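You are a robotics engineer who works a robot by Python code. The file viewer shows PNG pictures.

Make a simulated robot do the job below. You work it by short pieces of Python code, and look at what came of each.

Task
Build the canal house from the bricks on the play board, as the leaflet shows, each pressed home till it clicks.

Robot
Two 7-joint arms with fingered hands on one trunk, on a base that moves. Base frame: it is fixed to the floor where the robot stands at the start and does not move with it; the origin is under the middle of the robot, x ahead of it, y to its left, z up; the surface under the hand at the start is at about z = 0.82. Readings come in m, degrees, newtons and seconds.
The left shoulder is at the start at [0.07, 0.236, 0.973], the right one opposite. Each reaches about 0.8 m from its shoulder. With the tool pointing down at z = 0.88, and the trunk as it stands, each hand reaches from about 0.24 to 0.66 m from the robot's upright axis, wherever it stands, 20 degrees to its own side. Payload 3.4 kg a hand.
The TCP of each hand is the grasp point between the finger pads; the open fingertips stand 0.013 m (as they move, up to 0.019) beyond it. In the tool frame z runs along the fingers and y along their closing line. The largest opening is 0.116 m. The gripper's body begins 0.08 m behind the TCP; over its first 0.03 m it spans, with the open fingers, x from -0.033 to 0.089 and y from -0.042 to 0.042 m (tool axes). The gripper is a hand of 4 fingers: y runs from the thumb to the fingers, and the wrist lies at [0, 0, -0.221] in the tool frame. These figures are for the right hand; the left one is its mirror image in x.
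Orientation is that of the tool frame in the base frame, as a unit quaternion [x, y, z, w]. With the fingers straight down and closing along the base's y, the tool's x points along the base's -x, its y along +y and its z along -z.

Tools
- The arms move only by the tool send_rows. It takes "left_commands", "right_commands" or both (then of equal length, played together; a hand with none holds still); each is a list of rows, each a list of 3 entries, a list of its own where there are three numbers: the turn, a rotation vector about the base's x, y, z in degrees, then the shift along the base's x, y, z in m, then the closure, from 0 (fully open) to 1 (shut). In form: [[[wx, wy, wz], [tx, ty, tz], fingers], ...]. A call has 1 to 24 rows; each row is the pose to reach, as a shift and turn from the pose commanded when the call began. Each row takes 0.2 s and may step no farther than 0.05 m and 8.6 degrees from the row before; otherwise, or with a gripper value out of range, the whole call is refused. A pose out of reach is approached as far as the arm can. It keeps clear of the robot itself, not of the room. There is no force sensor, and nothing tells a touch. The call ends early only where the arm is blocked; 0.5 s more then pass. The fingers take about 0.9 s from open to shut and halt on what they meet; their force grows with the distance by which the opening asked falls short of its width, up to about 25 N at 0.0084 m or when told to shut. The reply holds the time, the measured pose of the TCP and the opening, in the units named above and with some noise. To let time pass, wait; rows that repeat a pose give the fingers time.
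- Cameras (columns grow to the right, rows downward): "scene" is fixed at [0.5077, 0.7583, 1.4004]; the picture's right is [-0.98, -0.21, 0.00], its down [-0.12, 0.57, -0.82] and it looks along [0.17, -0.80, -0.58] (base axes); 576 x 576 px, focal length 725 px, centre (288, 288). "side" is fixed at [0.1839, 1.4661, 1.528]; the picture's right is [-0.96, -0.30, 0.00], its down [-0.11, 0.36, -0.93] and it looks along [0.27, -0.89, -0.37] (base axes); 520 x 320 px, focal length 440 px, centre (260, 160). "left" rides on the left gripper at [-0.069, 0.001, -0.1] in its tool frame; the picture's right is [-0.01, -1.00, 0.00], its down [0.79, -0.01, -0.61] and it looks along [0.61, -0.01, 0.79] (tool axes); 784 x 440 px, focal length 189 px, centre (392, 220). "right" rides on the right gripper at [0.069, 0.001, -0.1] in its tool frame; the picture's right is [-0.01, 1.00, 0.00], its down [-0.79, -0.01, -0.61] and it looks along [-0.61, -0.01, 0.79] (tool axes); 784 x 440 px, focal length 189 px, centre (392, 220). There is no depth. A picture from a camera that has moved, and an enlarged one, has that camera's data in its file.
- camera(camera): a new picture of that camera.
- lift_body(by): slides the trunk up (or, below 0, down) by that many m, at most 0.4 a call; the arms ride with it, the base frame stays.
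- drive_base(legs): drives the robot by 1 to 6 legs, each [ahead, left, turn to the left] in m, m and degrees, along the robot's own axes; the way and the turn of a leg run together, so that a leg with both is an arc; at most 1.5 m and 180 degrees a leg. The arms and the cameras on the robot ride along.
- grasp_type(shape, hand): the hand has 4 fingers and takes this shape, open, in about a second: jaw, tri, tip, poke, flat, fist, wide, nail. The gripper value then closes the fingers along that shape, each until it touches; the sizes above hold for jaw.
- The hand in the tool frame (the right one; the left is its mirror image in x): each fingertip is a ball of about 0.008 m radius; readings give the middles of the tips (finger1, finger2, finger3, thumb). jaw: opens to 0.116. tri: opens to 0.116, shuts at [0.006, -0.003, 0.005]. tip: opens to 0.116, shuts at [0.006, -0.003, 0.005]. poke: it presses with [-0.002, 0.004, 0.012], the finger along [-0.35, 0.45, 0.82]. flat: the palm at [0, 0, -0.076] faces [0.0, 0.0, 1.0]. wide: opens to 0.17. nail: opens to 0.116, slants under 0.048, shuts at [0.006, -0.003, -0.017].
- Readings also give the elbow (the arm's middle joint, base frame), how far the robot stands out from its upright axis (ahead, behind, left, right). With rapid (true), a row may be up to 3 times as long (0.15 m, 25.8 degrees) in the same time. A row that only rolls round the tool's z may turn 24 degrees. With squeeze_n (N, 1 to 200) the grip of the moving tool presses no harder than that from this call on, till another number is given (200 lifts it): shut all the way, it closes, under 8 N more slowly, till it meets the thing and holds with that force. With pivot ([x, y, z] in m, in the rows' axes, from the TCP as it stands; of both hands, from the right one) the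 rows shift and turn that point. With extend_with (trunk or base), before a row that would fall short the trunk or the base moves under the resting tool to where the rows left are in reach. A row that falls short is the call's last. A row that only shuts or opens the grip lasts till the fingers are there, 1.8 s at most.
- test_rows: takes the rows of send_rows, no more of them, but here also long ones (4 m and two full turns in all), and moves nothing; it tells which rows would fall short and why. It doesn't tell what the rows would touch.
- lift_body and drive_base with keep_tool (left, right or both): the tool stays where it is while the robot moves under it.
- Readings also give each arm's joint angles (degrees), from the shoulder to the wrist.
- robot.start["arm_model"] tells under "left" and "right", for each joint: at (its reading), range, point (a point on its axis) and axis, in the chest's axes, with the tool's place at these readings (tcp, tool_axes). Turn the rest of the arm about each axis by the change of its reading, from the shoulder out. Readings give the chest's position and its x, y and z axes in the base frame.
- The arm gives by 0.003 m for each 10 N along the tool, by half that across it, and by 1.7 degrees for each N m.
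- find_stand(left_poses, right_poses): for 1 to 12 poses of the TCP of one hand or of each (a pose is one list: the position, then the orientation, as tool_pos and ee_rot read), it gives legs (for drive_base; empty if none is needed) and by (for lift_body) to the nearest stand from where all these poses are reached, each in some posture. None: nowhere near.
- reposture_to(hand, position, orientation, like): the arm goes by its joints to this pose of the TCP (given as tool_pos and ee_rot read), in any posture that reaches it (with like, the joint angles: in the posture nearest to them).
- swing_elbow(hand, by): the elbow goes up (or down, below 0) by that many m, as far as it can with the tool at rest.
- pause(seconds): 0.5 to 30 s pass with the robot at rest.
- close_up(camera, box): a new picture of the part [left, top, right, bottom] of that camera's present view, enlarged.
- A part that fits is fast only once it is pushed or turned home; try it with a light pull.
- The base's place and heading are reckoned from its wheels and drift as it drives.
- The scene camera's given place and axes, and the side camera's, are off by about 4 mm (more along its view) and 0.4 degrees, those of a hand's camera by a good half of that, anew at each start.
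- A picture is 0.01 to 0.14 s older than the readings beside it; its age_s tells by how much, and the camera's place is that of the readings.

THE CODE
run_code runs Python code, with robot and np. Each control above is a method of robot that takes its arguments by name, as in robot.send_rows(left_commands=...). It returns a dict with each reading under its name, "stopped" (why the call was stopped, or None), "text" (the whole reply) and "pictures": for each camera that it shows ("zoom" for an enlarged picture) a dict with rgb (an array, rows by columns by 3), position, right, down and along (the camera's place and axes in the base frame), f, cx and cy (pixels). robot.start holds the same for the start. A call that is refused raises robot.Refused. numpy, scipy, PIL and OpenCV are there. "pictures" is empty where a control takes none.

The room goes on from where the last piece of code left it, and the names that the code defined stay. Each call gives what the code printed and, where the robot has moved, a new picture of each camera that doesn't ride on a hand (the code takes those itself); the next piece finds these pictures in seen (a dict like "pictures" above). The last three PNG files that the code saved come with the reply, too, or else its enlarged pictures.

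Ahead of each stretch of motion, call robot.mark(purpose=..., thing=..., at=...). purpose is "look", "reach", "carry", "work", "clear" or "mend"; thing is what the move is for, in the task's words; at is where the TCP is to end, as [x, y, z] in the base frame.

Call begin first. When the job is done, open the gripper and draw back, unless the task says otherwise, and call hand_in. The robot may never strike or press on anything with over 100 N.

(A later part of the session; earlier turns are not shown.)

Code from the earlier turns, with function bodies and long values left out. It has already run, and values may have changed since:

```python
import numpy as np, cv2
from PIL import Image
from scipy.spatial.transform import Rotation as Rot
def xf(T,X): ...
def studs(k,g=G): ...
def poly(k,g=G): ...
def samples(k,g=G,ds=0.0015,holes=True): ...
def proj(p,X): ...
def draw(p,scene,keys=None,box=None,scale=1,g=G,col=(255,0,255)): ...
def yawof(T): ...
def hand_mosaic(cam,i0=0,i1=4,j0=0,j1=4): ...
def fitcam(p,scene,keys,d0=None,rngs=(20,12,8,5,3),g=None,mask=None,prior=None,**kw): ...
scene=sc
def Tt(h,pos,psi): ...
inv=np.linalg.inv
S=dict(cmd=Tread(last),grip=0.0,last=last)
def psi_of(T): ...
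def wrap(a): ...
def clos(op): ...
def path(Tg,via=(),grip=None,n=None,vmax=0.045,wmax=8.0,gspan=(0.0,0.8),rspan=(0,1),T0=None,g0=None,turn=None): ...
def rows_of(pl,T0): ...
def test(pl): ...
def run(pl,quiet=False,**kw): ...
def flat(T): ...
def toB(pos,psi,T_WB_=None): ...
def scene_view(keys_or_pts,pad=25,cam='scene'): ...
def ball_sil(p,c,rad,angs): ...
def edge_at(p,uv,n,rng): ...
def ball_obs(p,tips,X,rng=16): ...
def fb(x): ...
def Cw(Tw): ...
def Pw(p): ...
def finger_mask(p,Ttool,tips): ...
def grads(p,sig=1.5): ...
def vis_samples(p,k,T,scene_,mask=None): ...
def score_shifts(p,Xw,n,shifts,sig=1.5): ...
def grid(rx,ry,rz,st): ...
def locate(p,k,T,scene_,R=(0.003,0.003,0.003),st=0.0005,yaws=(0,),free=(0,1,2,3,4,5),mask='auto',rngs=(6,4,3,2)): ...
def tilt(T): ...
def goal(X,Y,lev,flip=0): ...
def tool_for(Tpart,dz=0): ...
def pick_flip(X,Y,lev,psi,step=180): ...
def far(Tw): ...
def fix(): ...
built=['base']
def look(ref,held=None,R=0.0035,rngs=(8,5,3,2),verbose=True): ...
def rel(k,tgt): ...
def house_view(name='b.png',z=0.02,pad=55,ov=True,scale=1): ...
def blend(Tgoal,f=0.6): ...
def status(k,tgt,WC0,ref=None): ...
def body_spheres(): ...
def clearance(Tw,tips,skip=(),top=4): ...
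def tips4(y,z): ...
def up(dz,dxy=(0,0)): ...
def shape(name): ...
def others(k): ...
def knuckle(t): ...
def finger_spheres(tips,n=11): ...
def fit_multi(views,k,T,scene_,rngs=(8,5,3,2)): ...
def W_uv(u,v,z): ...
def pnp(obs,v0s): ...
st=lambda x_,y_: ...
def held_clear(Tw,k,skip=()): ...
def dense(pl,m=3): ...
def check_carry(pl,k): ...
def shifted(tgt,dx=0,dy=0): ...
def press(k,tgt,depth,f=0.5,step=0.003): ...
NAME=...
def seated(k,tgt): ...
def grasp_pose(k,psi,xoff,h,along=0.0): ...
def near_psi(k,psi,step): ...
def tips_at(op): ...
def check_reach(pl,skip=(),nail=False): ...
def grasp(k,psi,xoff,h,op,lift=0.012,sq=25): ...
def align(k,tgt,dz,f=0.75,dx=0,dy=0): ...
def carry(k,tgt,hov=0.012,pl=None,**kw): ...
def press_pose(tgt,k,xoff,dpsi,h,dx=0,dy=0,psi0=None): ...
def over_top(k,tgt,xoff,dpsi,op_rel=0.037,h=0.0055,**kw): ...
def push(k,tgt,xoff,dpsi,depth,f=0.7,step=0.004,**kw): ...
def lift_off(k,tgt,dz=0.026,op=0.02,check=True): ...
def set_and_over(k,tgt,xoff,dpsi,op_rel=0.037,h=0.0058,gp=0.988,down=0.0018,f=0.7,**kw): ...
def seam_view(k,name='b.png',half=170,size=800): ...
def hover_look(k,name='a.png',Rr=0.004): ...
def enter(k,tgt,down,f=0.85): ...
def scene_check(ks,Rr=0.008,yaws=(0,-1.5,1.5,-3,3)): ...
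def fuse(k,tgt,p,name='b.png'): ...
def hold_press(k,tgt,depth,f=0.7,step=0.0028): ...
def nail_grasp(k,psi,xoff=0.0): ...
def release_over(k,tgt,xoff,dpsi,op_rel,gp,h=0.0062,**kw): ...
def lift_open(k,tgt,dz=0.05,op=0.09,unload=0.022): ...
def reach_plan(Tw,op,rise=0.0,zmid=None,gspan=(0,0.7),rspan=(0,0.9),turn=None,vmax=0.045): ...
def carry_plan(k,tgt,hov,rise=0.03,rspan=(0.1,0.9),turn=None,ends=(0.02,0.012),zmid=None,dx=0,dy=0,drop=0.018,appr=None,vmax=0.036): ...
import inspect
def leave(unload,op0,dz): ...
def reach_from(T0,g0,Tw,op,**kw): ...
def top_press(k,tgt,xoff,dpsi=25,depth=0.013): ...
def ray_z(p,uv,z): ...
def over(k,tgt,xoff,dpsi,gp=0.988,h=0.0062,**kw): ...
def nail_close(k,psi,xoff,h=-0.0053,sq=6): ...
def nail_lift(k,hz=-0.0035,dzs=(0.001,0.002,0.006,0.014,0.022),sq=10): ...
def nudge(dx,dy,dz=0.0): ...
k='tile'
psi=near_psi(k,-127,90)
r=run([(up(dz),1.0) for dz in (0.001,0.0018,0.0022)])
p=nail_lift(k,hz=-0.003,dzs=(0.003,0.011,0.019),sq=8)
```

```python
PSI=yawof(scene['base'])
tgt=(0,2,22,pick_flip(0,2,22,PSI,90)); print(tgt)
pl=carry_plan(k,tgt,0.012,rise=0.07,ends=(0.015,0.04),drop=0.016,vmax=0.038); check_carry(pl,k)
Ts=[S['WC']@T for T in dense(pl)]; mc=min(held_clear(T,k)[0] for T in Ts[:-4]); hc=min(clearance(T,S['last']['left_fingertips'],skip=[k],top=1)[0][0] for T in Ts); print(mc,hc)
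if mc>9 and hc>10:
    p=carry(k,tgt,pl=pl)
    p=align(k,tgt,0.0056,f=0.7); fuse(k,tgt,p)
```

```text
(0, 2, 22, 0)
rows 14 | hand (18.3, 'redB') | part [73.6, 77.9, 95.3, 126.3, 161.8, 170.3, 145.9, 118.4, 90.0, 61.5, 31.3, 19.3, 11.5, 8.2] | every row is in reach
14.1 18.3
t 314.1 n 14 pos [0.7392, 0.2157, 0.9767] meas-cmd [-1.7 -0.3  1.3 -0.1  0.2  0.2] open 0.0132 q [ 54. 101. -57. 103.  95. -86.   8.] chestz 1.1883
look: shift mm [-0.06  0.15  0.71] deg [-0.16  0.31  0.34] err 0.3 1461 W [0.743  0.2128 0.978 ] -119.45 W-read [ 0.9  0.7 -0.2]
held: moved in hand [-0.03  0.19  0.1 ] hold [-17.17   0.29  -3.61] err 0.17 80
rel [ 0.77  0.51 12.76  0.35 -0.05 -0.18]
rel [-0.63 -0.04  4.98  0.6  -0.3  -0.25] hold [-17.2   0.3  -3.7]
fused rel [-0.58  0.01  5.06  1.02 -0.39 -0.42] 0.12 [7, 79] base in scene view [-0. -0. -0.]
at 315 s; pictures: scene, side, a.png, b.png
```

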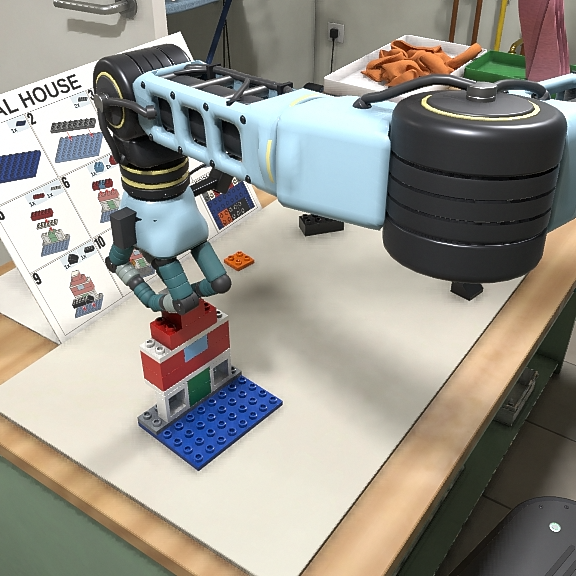

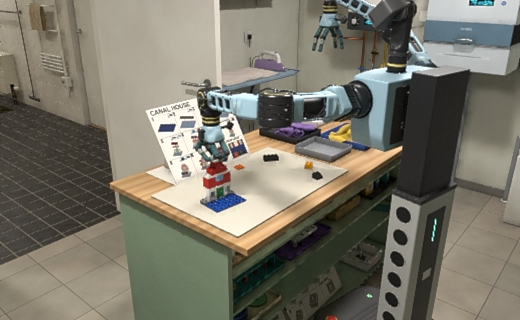

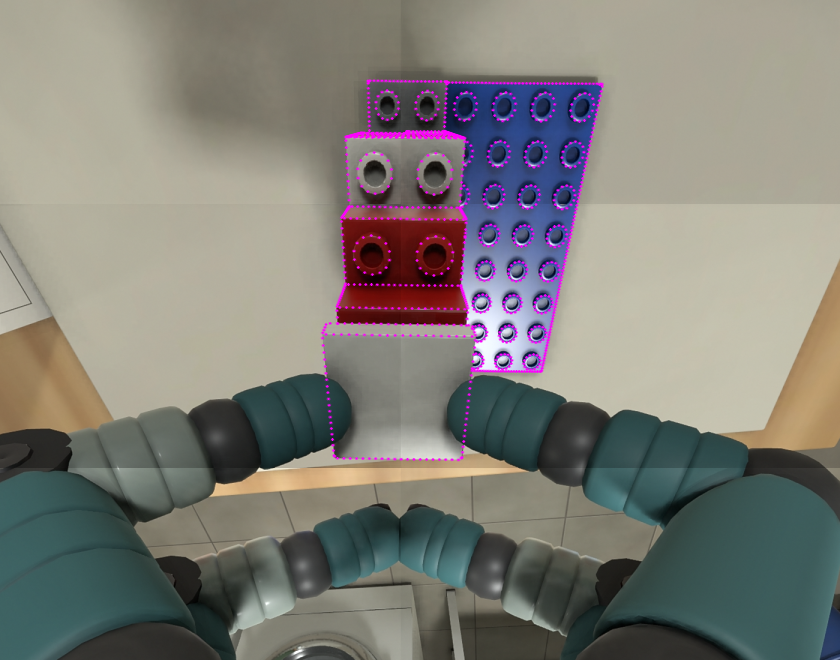

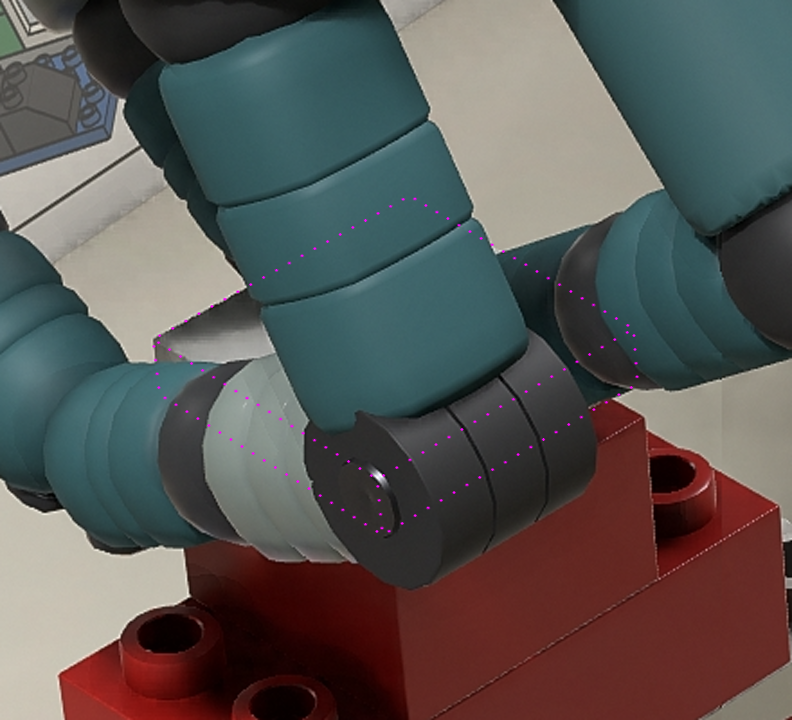

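```python
p=enter(k,tgt,0.0022,f=0.8)
Image.fromarray(draw(p,scene,box=[1250,450,1950,1000],scale=1.1)).save('a.png')
```

```text
rel [ 0.05  0.1   3.58 -0.48  0.4   0.15] give [-0.1 -0.3  1.4] hold [-17.2   0.3  -3.7] tips [[-0.0185, 0.0175, -0.0177], [0.019, 0.0058, -0.0183], [0.0192, -0.0068, -0.0185], [-0.0194, -0.0179, -0.0179]]
at 316 s; pictures: scene, side, a.png
```

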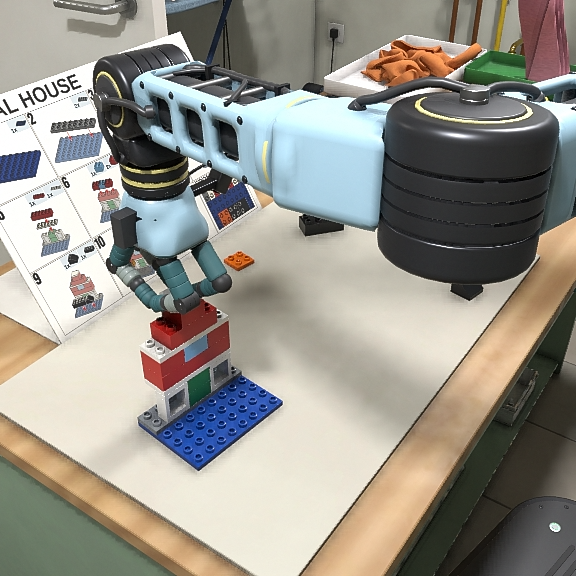

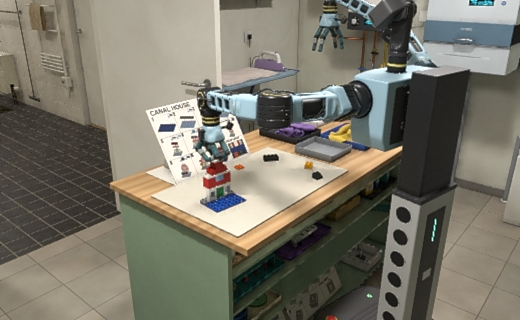

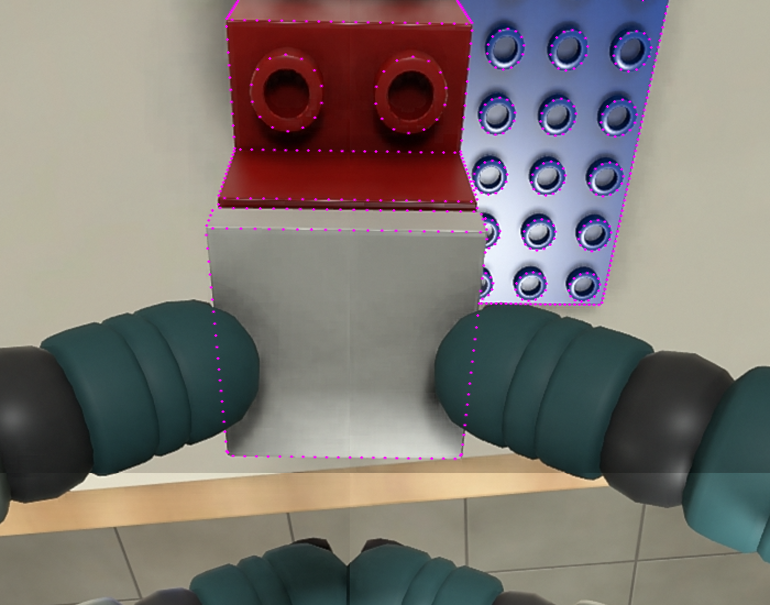

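```python
S['tipz']=-0.0068
r=run([(up(0),clos(0.04))]); print(r['left_fingertips'])
if min(abs(t[1]) for t in r['left_fingertips'])>0.023:
    p=over(k,tgt,-0.019,0,gp=clos(0.005),h=0.007)
    Image.fromarray(draw(p,scene,box=[1250,450,1950,1000],scale=1.1)).save('a.png')
    seam_view(k,half=200)
```

```text
t 317.0 n 1 pos [0.7375, 0.2168, 0.9671] meas-cmd [-3.   0.4  1.6 -0.   0.4  0.1] open 0.04 q [ 53. 100. -58. 102.  94. -85.   9.] chestz 1.1883
[[-0.019, 0.0263, -0.0151], [0.0192, 0.0262, -0.0158], [0.0195, -0.0254, -0.0159], [-0.0191, -0.0259, -0.0153]]
t 318.4 n 3 pos [0.7403, 0.2186, 0.9758] meas-cmd [-1.3  1.   2.3 -0.3 -0.  -0.1] open 0.0096 q [ 54. 100. -56. 101.  95. -86.   8.] chestz 1.1883
[[-0.019, 0.0125, -0.0193], [0.0189, 0.012, -0.0188], [0.0188, -0.0111, -0.0185], [-0.0195, -0.0119, -0.0175]]
rel [ 0.05  0.12  3.87 -0.61  0.63 -0.04] 0.27 71 tool off [ 0.3 -0.1  1. ]
at 318 s; pictures: scene, side, a.png, b.png
```

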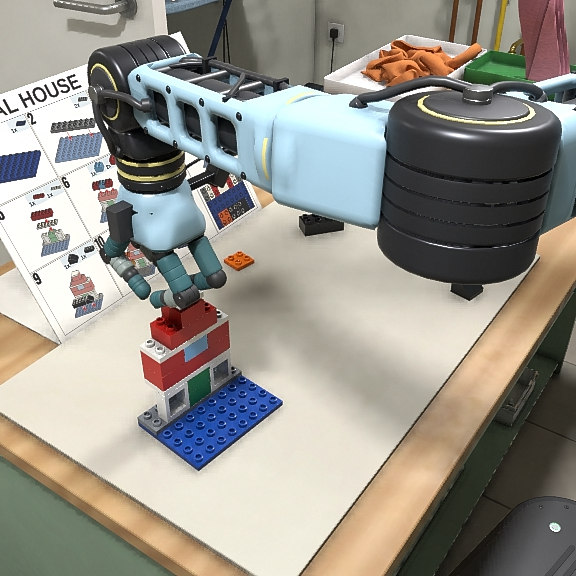

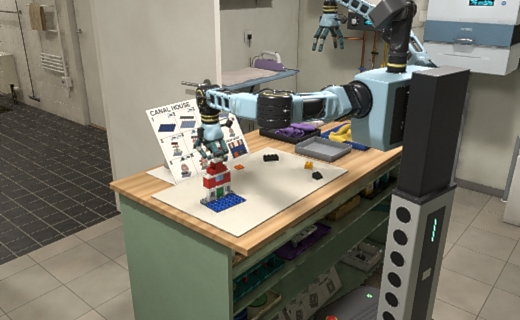

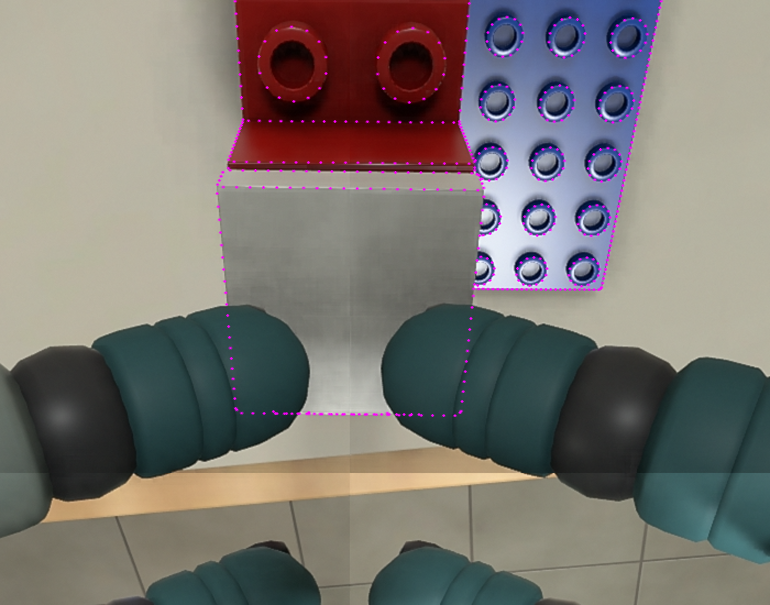

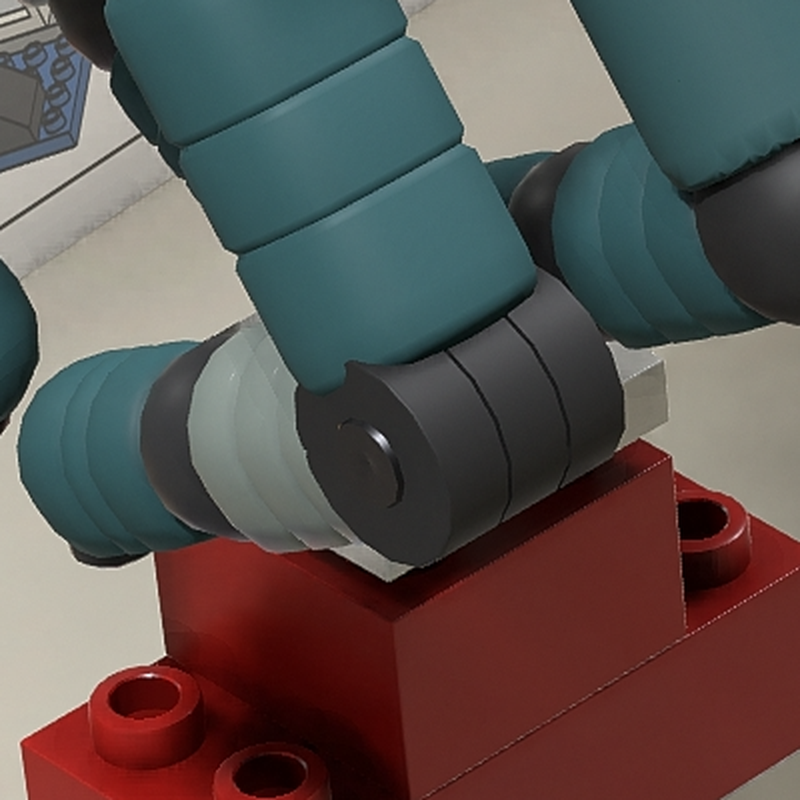

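```python
fuse(k,tgt,p)
v=rel(k,tgt)
if abs(v[0])<0.6 and abs(v[1])<0.6:
    p=push(k,tgt,-0.019,0,0.012,f=0.5,step=0.0035); fuse(k,tgt,p)
```

```text
fused rel [ 0.08  0.04  3.92 -1.25  0.55  0.14] 0.24 [5, 71] base in scene view [ 0.02 -0.02  0.01]
t 320.2 n 6 pos [0.7379, 0.2183, 0.9642] meas-cmd [-3.6  0.7 10.8 -0.7 -0.   0.1] open 0.0059 q [ 52. 100. -58. 101.  95. -84.   8.] chestz 1.187
rel [ 0.05  0.1  -0.02  0.08 -0.94  0.13] 0.16 66 give [-1.1  0.2  8. ] TCP over stud tops -15.0 [[-0.0187, 0.0091, -0.0196], [0.0185, 0.0107, -0.018], [0.0203, -0.0098, -0.0177], [-0.0183, -0.0091, -0.0194]]
fused rel [ 0.11  0.2   0.18  0.93 -0.82 -0.12] 0.22 [14, 67] base in scene view [ 0.04 -0.03  0.  ]
at 320 s; pictures: scene, side, a.png, b.png
```

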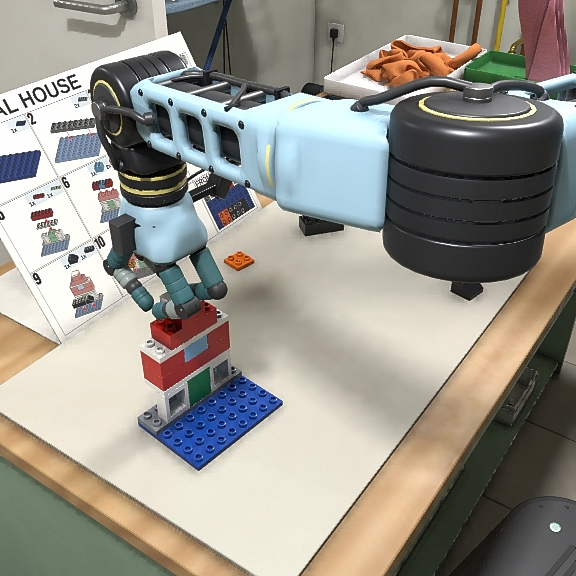

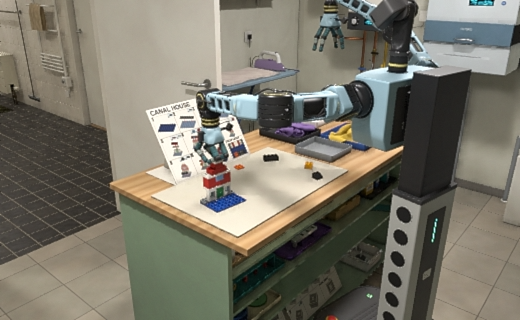

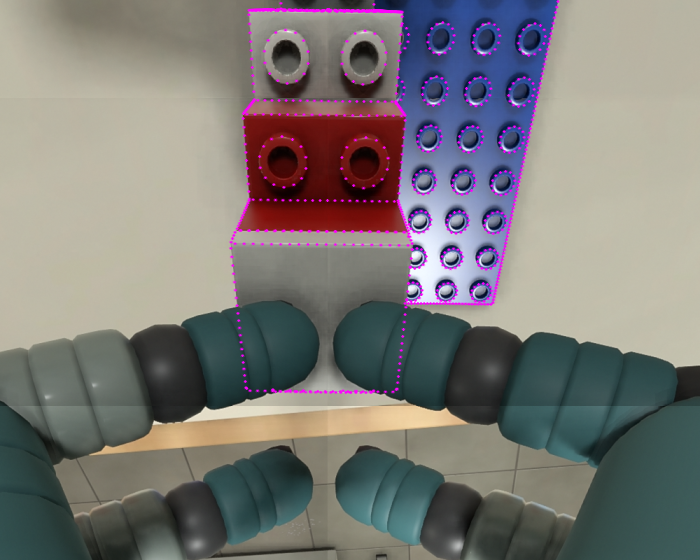

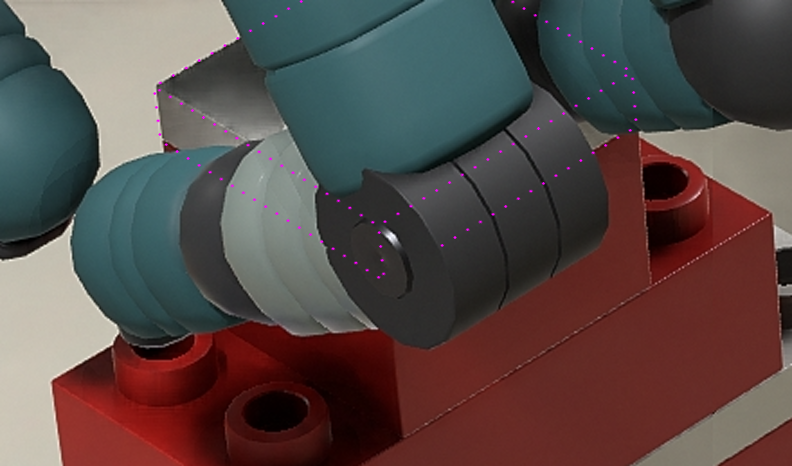

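```python
lift_open(k,tgt,dz=0.058,op=0.10,unload=0.02); S['tipz']=0.0153
Sv=scene_check(['tile','redB','red4']); seam_view('tile',half=240)
p=look(built); fix()
PSI=yawof(scene['base']); print(PSI)
k='black4'
for ps in (-240,-60):
    psi=near_psi(k,ps,90); print(psi,clearance(grasp_pose(k,psi,0.019,0.019),tips_at(0.076),skip=[k]))
    g_=S['grip']; S['grip']=0.0; pl=reach_plan(grasp_pose(k,psi,0.019,0.046),0.076,rise=0.0,zmid=S['cmd'][2,3]-0.03,gspan=(0.0,0.6)); check_reach(pl); S['grip']=g_
Tp=Tt('left',[0,0,0],PSI-90); G=goal(-1,-2,1); Tp[:3,3]=G[:3,3]-Tp[:3,0]*0.019+[0,0,0.0225]
print(clearance(Tp,tips_at(0.072),skip=[k]))
print(robot.find_stand(left_poses=[list(far(Tp)[:3,3])+list(Rot.from_matrix(far(Tp)[:3,:3]).as_quat())])['text'])
```

```text
base moved [ 0.07 -0.02  0.  ] 0.21 1219
  tile height over seat mm 0.48 err 0.27 70
  redB height over seat mm 0.77 err 0.17 100
  red4 height over seat mm 0.36 err 0.53 248
look: shift mm [ 0.06 -0.12 -2.26] deg [0.08 0.05 0.01] err 0.28 1748 W [0.7441 0.2154 1.0122] -119.35 W-read [ 1.4  0.8 -0.4]
-119.33453473542595
-240.50472640980612 [(72.1, 'leaflet'), (75.2, 'orange'), (85.4, 'yellow'), (174.7, 'slope')]
rows 20 | hand (17.0, 'tile') at 5 | every row is in reach
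-60.504726409806125 [(46.6, 'leaflet'), (91.2, 'orange'), (111.5, 'yellow'), (208.6, 'slope')]
rows 14 | hand (18.8, 'black4') at 13 | every row is in reach
[(9.5, 'base'), (11.3, 'redB'), (11.4, 'tile'), (16.3, 'red4')]
legs: []
by: 0.0
at 322 s; pictures: scene, side, b.png
```

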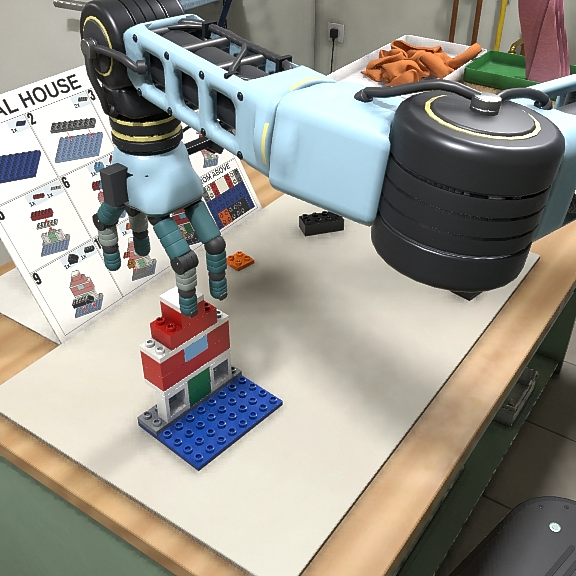

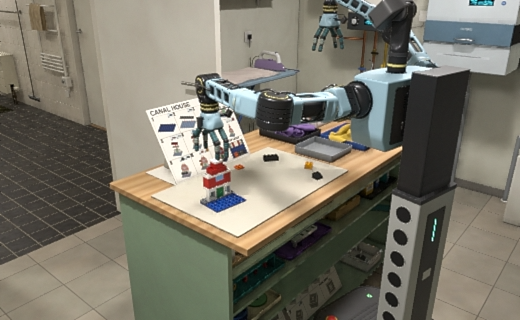

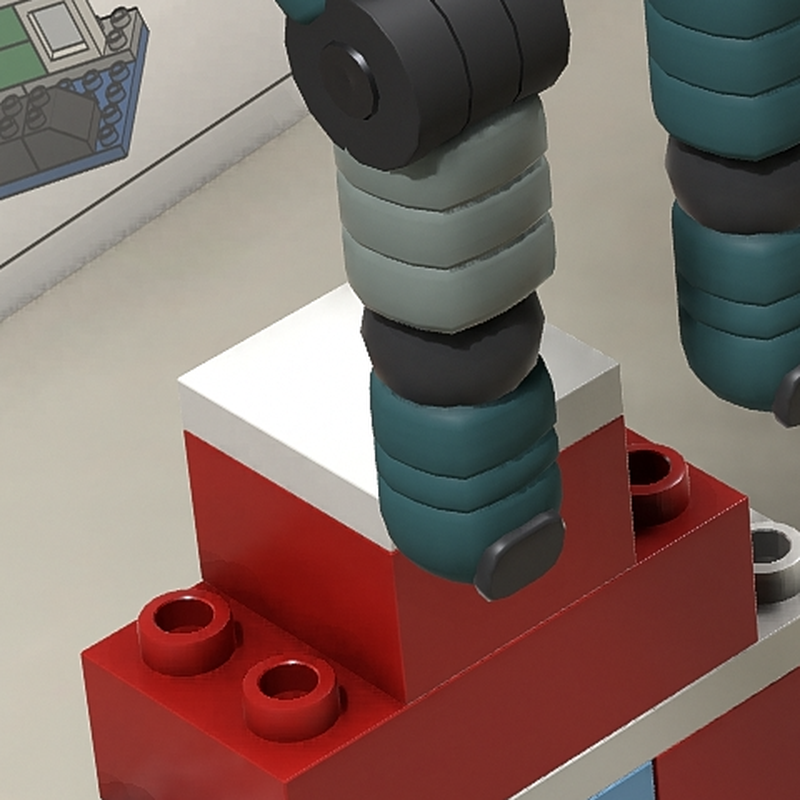

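```python
Tw=S['W']
pts=xf(Tw,np.array([[0.06,0,-0.14],[-0.06,0,-0.14],[0,0.08,0],[0,-0.08,0],[0.06,0.04,-0.12]]))
Sv=scene_view(pts,pad=10)
im=Sv['rgb'].copy()
def line3(im,p,A,B,col):
    uv=proj(p,np.array([A,B])); cv2.line(im,tuple(np.round(uv[0]).astype(int)),tuple(np.round(uv[1]).astype(int)),col,1,cv2.LINE_AA)
def box3(im,p,T,lo,hi,col):
    C=np.array([[x,y,z] for x in(lo[0],hi[0]) for y in(lo[1],hi[1]) for z in(lo[2],hi[2])]); W_=xf(T,C)
    for i in range(8):
        for j in range(i+1,8):
            if (C[i]!=C[j]).sum()==1: line3(im,p,W_[i],W_[j],col)
box3(im,Sv,Tw,(0.033,-0.008,-0.145),(0.052,0.008,-0.11),(255,255,0))
box3(im,Sv,Tw,(-0.033,-0.042,-0.11),(0.033,0.042,-0.08),(255,0,255))
print(im.shape); Image.fromarray(im).resize((im.shape[1]*2//3,im.shape[0]*2//3)).save('a.png')
```

```text
(1728, 1152, 3)
at 322 s; pictures: a.png
```

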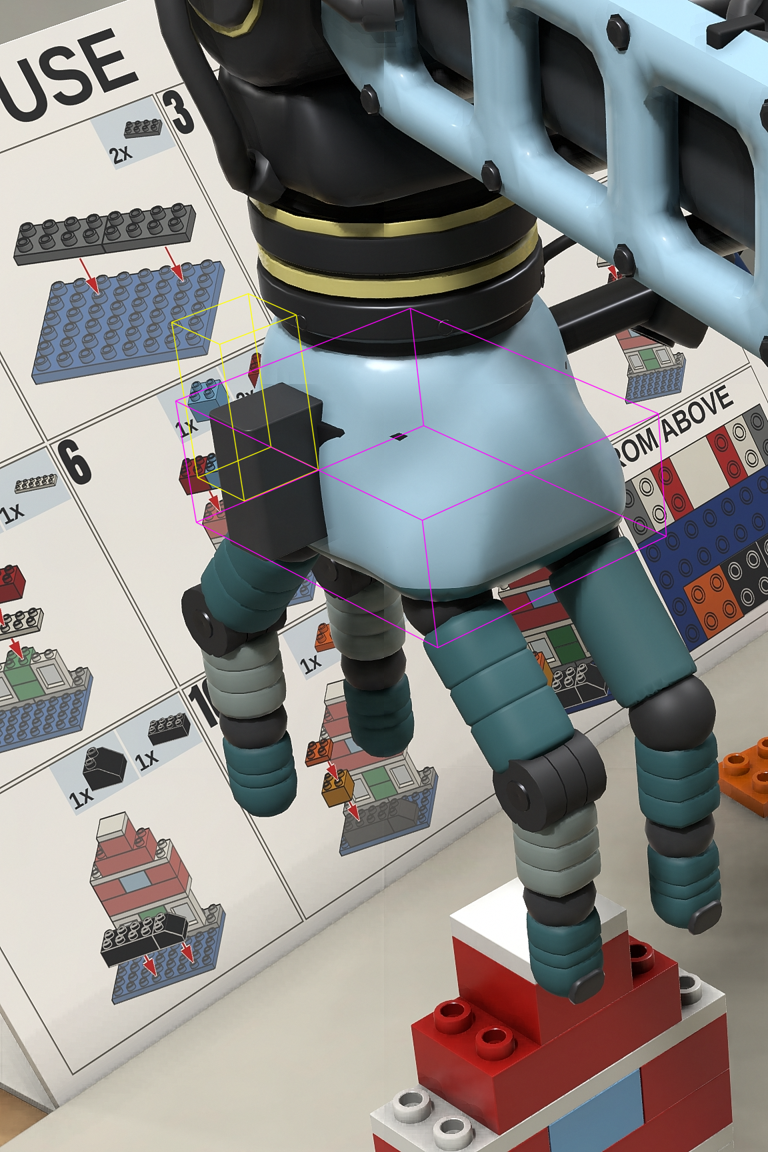

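```python
psi=near_psi(k,-240,90)
g_=S['grip']; S['grip']=0.0; pl=reach_plan(grasp_pose(k,psi,0.019,0.046),0.076,rise=0.0,zmid=S['cmd'][2,3]-0.02,gspan=(0.2,0.7)); check_reach(pl); S['grip']=g_
robot.mark(purpose='reach',thing=NAME[k],at=[float(v) for v in pl[-1][0][:3,3]-[0,0,0.027]])
shape('jaw')
r=run(pl); print(r['left_fingertips'])
p=hover_look(k)
```

```text
rows 20 | hand (18.8, 'black4') at 19 | every row is in reach
jaw 322.7 None [[-0.0188, 0.0656, 0.0038], [0.0193, 0.0666, 0.0041], [0.0187, -0.0664, 0.0037], [-0.0197, -0.0653, 0.0047]]
t 327.5 n 20 pos [0.6488, -0.1924, 0.8749] meas-cmd [-3.  -0.3  1.6 -0.1  0.2  0. ] open 0.0757 q [ 65.  30. -71.  84.  68. -93. -66.] chestz 1.1882
[[-0.019, 0.0462, 0.0047], [0.0198, 0.0458, 0.0053], [0.0188, -0.0458, 0.0055], [-0.0193, -0.0464, 0.0051]]
Traceback (most recent call last):
  File "code171", line 6, in <module>
    p=hover_look(k)
  File "code77", line 8, in hover_look
    p=look([q for q in keys if q!=k])
  File "code34", line 11, in look
    vs=[vis_samples(p,q,sc_[q],sc_,mk) for q in ref]; Xw=np.vstack([v[0] for v in vs]); nn=np.vstack([v[1] for v in vs])
        ~~~~~~~~~~~^^^^^^^^^^^^^^^^^^^
  File "code32", line 8, in vis_samples
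    P,D,K=samples(k); Xw=xf(T,P); cpos=np.asarray(p['position'],float)
          ~~~~~~~^^^
IndexError: only integers, slices (`:`), ellipsis (`...`), numpy.newaxis (`None`) and integer or boolean arrays are valid indices
at 328 s; pictures: scene, side, 2504_zoom.png, 2505_zoom.png, 2506_zoom.png
```

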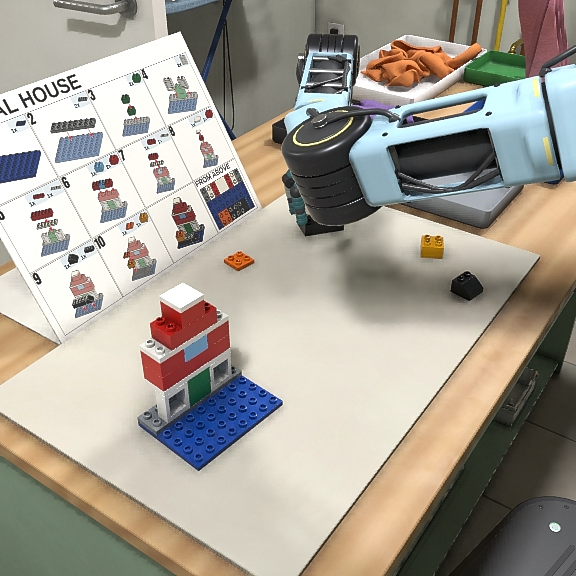

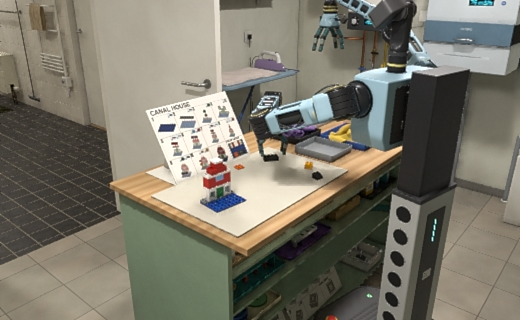

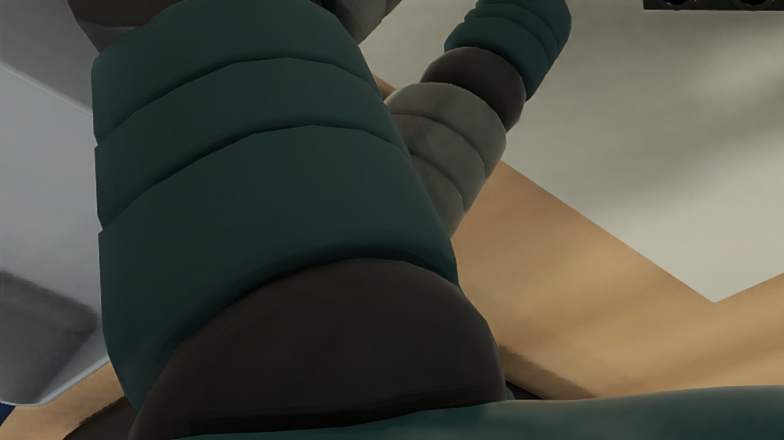

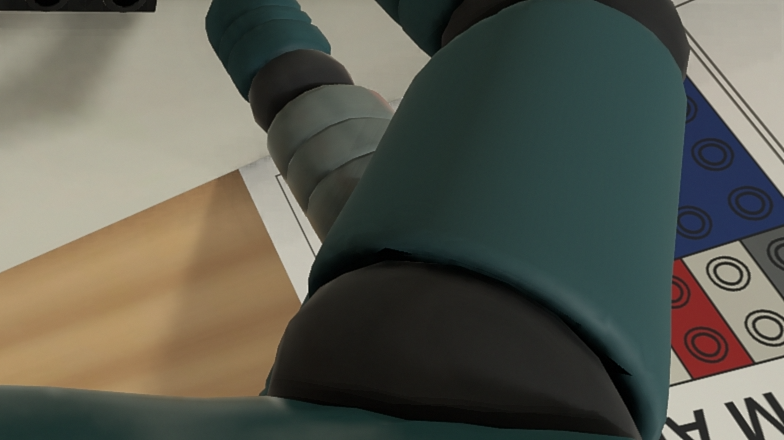

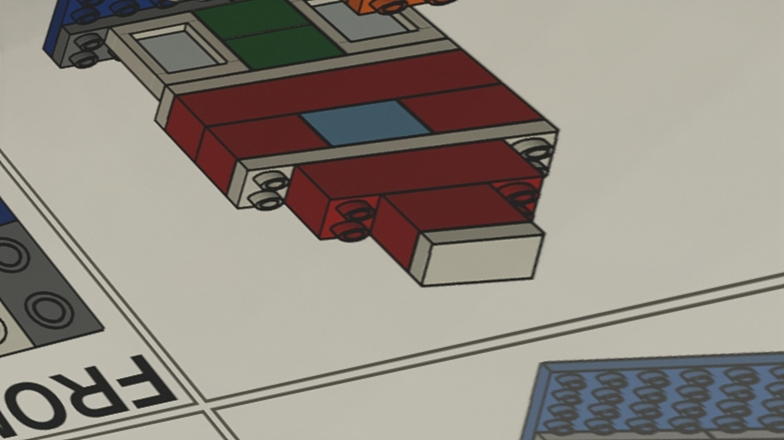

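```python
print(type(samples)); 
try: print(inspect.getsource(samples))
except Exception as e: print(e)
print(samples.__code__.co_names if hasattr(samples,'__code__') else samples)
import types
users={n:[g for g in f.__code__.co_names if g in('G','H','line3','box3','im','Tp','pts','X','Sp','P','d','g')] for n,f in list(globals().items()) if isinstance(f,types.FunctionType) and f.__globals__ is globals()}
print({n:v for n,v in users.items() if v})
```

```text
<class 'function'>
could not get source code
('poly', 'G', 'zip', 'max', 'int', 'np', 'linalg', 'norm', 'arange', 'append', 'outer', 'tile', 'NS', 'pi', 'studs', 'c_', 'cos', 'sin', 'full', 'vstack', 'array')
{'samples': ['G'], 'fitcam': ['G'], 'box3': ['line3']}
at 328 s; pictures: none, as the robot has not moved
```

```python
import dis,io,contextlib
def uses(code,name):
    r=name in code.co_names
    return r or any(uses(c,name) for c in code.co_consts if isinstance(c,types.CodeType))
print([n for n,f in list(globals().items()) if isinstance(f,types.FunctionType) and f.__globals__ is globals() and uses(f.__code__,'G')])
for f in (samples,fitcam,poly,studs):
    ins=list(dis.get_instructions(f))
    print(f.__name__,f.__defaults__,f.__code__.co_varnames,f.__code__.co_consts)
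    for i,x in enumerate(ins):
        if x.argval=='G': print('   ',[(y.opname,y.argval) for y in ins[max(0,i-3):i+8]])
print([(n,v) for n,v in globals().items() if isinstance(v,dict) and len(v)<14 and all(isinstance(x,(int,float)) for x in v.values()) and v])
```

```text
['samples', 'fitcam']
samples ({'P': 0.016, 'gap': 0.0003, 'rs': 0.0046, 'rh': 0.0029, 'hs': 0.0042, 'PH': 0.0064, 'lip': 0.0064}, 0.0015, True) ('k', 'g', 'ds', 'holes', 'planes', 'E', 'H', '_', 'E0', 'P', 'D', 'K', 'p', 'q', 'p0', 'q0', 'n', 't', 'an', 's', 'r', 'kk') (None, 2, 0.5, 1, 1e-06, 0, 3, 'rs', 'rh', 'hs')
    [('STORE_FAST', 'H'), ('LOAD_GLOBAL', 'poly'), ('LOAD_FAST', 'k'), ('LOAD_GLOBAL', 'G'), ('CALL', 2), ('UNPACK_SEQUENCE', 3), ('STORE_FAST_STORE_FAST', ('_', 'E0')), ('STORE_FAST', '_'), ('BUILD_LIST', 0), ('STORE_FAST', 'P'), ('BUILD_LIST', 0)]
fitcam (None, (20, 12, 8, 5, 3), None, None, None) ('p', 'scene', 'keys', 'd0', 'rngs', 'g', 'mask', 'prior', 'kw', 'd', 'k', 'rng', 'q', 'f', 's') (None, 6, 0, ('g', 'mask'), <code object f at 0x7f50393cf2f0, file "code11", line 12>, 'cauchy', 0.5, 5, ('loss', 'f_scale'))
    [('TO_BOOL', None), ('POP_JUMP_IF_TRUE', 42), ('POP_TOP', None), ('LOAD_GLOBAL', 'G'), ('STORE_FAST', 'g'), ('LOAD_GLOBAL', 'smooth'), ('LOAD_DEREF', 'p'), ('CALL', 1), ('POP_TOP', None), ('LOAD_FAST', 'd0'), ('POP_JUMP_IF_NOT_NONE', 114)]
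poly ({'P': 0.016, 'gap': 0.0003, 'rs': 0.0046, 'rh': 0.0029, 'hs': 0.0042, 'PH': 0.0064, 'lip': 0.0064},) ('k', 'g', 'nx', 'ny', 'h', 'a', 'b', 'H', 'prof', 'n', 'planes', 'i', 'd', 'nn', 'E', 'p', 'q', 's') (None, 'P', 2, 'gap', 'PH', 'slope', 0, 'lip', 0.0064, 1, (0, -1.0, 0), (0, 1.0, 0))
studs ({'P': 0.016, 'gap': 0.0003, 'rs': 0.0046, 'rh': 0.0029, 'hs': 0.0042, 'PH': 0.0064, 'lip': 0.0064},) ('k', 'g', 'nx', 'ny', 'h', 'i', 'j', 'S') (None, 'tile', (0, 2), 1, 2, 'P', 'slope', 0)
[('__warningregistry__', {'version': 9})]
at 328 s; pictures: none, as the robot has not moved
```

```python
G=samples.__defaults__[0]
print(poly('slope',G)[0]); print(studs('slope',G))
p=hover_look(k)
```

```text
[(array([ 0.,  0., -1.]), np.float64(0.0)), (array([ 1.,  0., -0.]), np.float64(0.0157)), (array([0.6319, 0.    , 0.7751]), np.float64(0.014881072960781902)), (array([0., 0., 1.]), np.float64(0.019200000000000002)), (array([-1.,  0., -0.]), np.float64(0.0157)), (array([ 0., -1.,  0.]), 0.0157), (array([0., 1., 0.]), 0.0157)]
[[-0.008 -0.008]
 [-0.008  0.008]]
look: shift mm [ 0.35 -2.4  -0.69] deg [0.04 0.24 0.1 ] err 0.27 319 W [ 0.6499 -0.1961  0.8746] 119.46 W-read [ 1.8 -0.9 -1.5]
black4 moved [ 0.07 -0.16  0.11] err 0.27 405 in tool [17.1 -2.3 46.7]
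at 328 s; pictures: a.png
```

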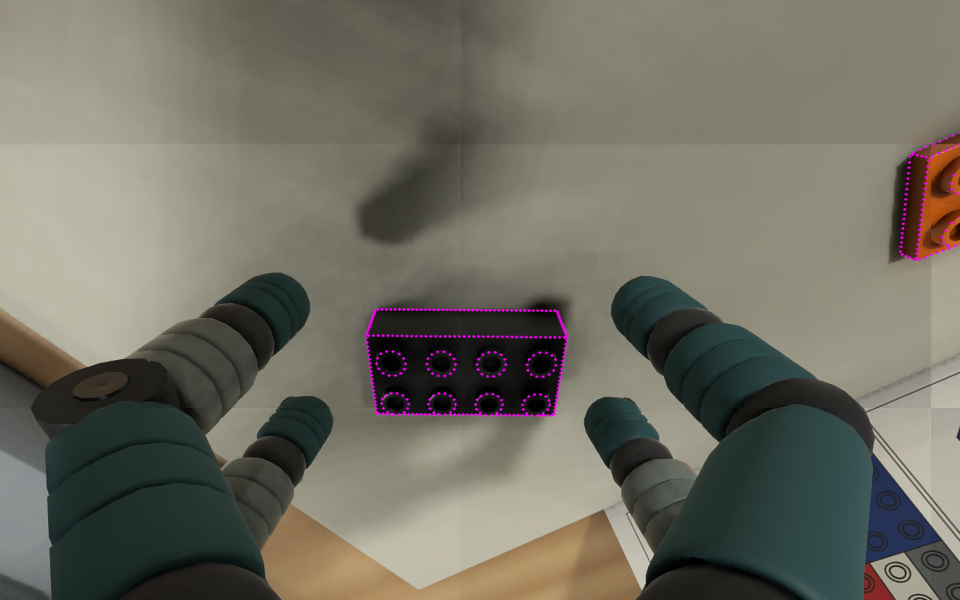

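```python
p=grasp(k,psi,0.019,0.019,0.053,lift=0.016)
PSI=yawof(scene['base'])
tgt=(-1,-2,1,pick_flip(-1,-2,1,PSI-90,180)); print(tgt)
pl=carry_plan(k,tgt,0.013,rise=0.02,ends=(0.02,0.03),dy=-0.002,appr=(0.012,-0.022,0.016),zmid=0.828+0.075,vmax=0.042); check_carry(pl,k)
Ts=[S['WC']@T for T in dense(pl)]; mc=min(held_clear(T,k)[0] for T in Ts[:-4]); print(mc)
print([clearance(T,S['last']['left_fingertips'],skip=[k],top=1)[0] for T in Ts[2::3]])
```

```text
t 329.8 n 1 pos [0.6506, -0.1887, 0.847] meas-cmd [-2.2  0.7  1.4 -0.1  0.1 -0.1] open 0.0514 q [ 62.  30. -72.  83.  66. -90. -67.] chestz 1.1882
[[-0.0199, 0.0275, 0.0036], [0.0191, 0.0377, 0.0054], [0.0187, -0.0383, 0.0049], [-0.0186, -0.032, 0.0042]]
t 330.8 n 2 pos [0.6501, -0.1893, 0.865] meas-cmd [-2.7  0.1  3.4 -0.2  0.  -0.1] open 0.0546 q [ 64.  30. -71.  85.  67. -92. -66.] chestz 1.1882
[[-0.0181, 0.0338, 0.0042], [0.0191, 0.0377, 0.0054], [0.0195, -0.0369, 0.0056], [-0.0193, -0.0339, 0.0041]]
look: shift mm [ 1.87 -0.47 -2.23] deg [-0.06 -0.2  -0.11] err 0.28 312 W [ 0.6515 -0.1927  0.8642] 119.49 W-read [ 2.1 -0.7 -2.1]
held: moved in hand [-0.03  0.13  0.66] hold [18.97  0.13 19.66] err 0.26 348
height 16.6 tilt [ 0.59 -0.31]
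(-1, -2, 1, 0)
rows 16 | hand (-2.6, 'whiteB') | part [103.3, 95.5, 79.5, 63.9, 57.7, 74.8, 98.0, 94.1, 64.0, 34.1, 4.2, 25.0, 30.0, 17.5, 9.5, 6.9] | every row is in reach
4.2
[(88.4, 'leaflet'), (86.3, 'orange'), (79.3, 'orange'), (65.1, 'orange'), (69.6, 'orange'), (88.5, 'orange'), (99.9, 'whiteB'), (66.7, 'whiteB'), (35.3, 'whiteB'), (8.3, 'whiteB'), (6.4, 'red4'), (28.6, 'red4'), (32.3, 'tile'), (27.6, 'base'), (18.0, 'tile'), (13.5, 'tile')]
at 331 s; pictures: scene, side, a.png
```

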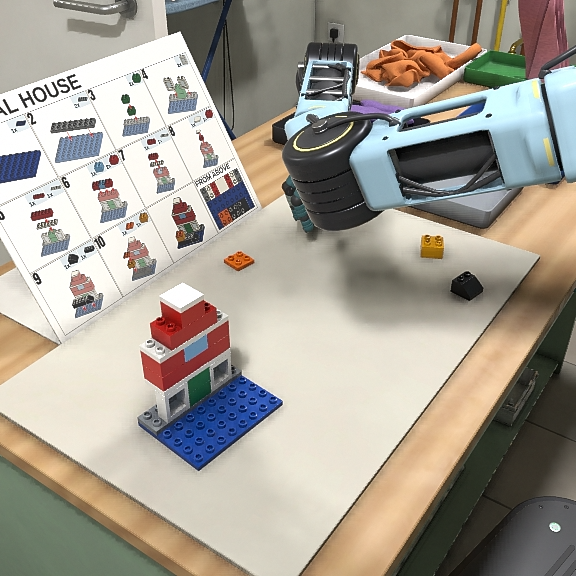

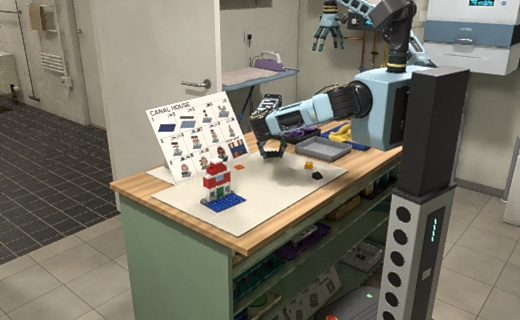

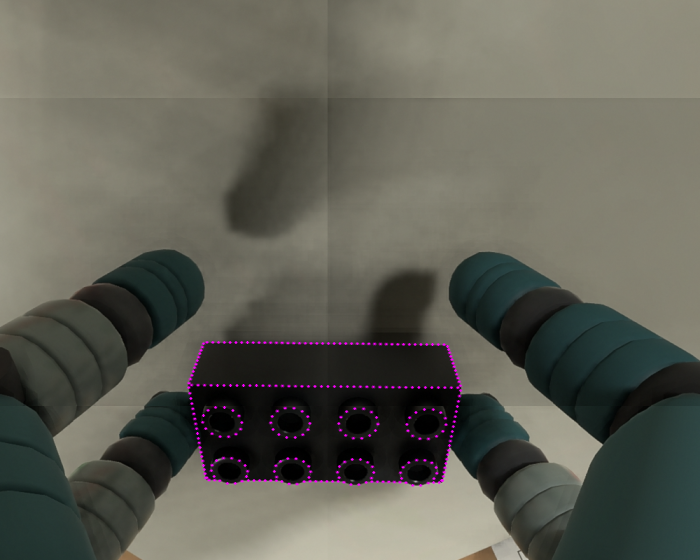

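```python
def hp(X,Y,Z):
    """command-frame point for a house-frame point"""
    T=np.eye(4); T[:3,3]=xf(scene['base'],np.array([[X,Y,Z]]))[0]; return far(T)[:3,3]
def report(pl,k,tips=None):
    Ts=[S['WC']@T for T in dense(pl)]; tips=tips or S['last']['left_fingertips']
    print('rows',len(pl),test(pl).split('\n')[0])
    print('part',[held_clear(T,k)[0] for T in Ts[2::3]],min(held_clear(T,k)[0] for T in Ts[:-4]))
    c=[clearance(T,tips,skip=[k],top=1)[0] for T in Ts]; print('hand',c[2::3],min(c))
print(xf(inv(scene['base']),S['W'][None,:3,3]))
Tg=far(tool_for(shifted(tgt,0,-0.002),0.013)); c=S['cmd'][:3,3]
pl=path(Tg,via=[c+(hp(0.11,-0.09,0.07)-c)*[0.1,0.1,0]+[0,0,0.018],hp(0.11,-0.095,0.072),hp(-0.006,-0.072,0.056)],rspan=(0.1,0.8),vmax=0.042)
report(pl,k)
```

```text
[[0.3819 0.1512 0.0362]]
rows 17 every row is in reach
part [102.4, 94.8, 83.7, 73.5, 75.0, 96.6, 126.4, 121.3, 94.4, 68.9, 48.4, 42.7, 37.5, 29.4, 21.0, 10.9, 6.9] 14.3
hand [(88.0, 'orange'), (85.5, 'orange'), (81.0, 'orange'), (72.5, 'orange'), (82.8, 'orange'), (108.0, 'orange'), (124.6, 'whiteB'), (101.5, 'whiteB'), (79.3, 'whiteB'), (67.0, 'whiteB'), (56.4, 'base'), (57.6, 'base'), (52.2, 'base'), (41.8, 'base'), (29.6, 'tile'), (16.8, 'tile'), (13.5, 'tile')] (13.5, 'tile')
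at 331 s; pictures: scene, side
```

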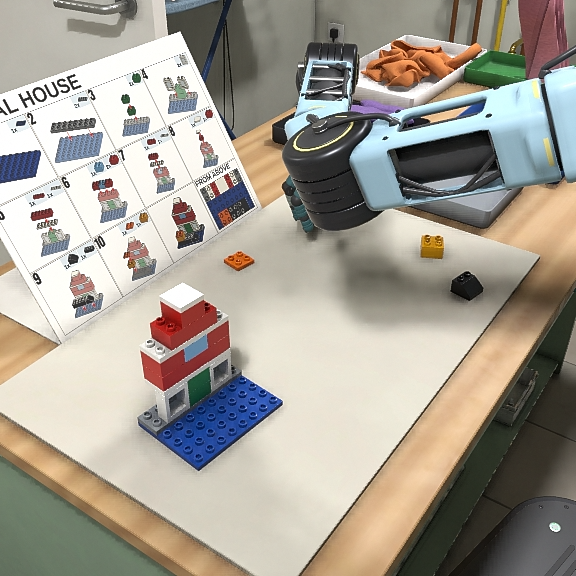

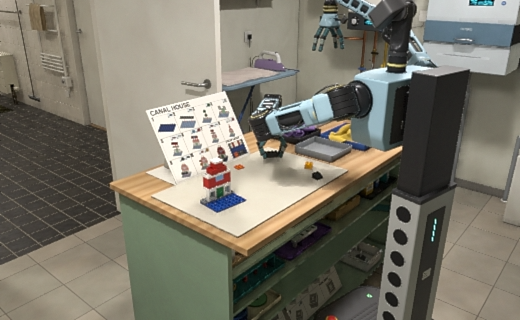

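```python
p=carry(k,tgt,pl=pl,hov=0.013)
fuse(k,tgt,p)
```

```text
t 335.6 n 17 pos [0.6632, 0.2577, 0.8664] meas-cmd [-2.6 -0.3  2.1  0.1  0.  -0.1] open 0.0542 q [ 48. 112. -78. 114.  93. -58. -82.] chestz 1.1901
look: shift mm [ 2.03  0.09 -1.53] deg [ 0.12 -0.05 -0.04] err 0.41 1032 W [0.6685 0.2551 0.8664] 150.39 W-read [ 2.1  0.3 -1.6]
held: moved in hand [-0.12 -0.32 -0.06] hold [18.85 -0.19 19.6 ] err 0.23 343
rel [-0.7  -2.36 12.6  -0.05 -0.34 -0.09]
fused rel [-0.68 -2.4  12.66 -0.07 -0.35 -0.07] 0.36 [98, 341] base in scene view [-0.02  0.03 -0.01]
at 336 s; pictures: scene, side, a.png, b.png
```

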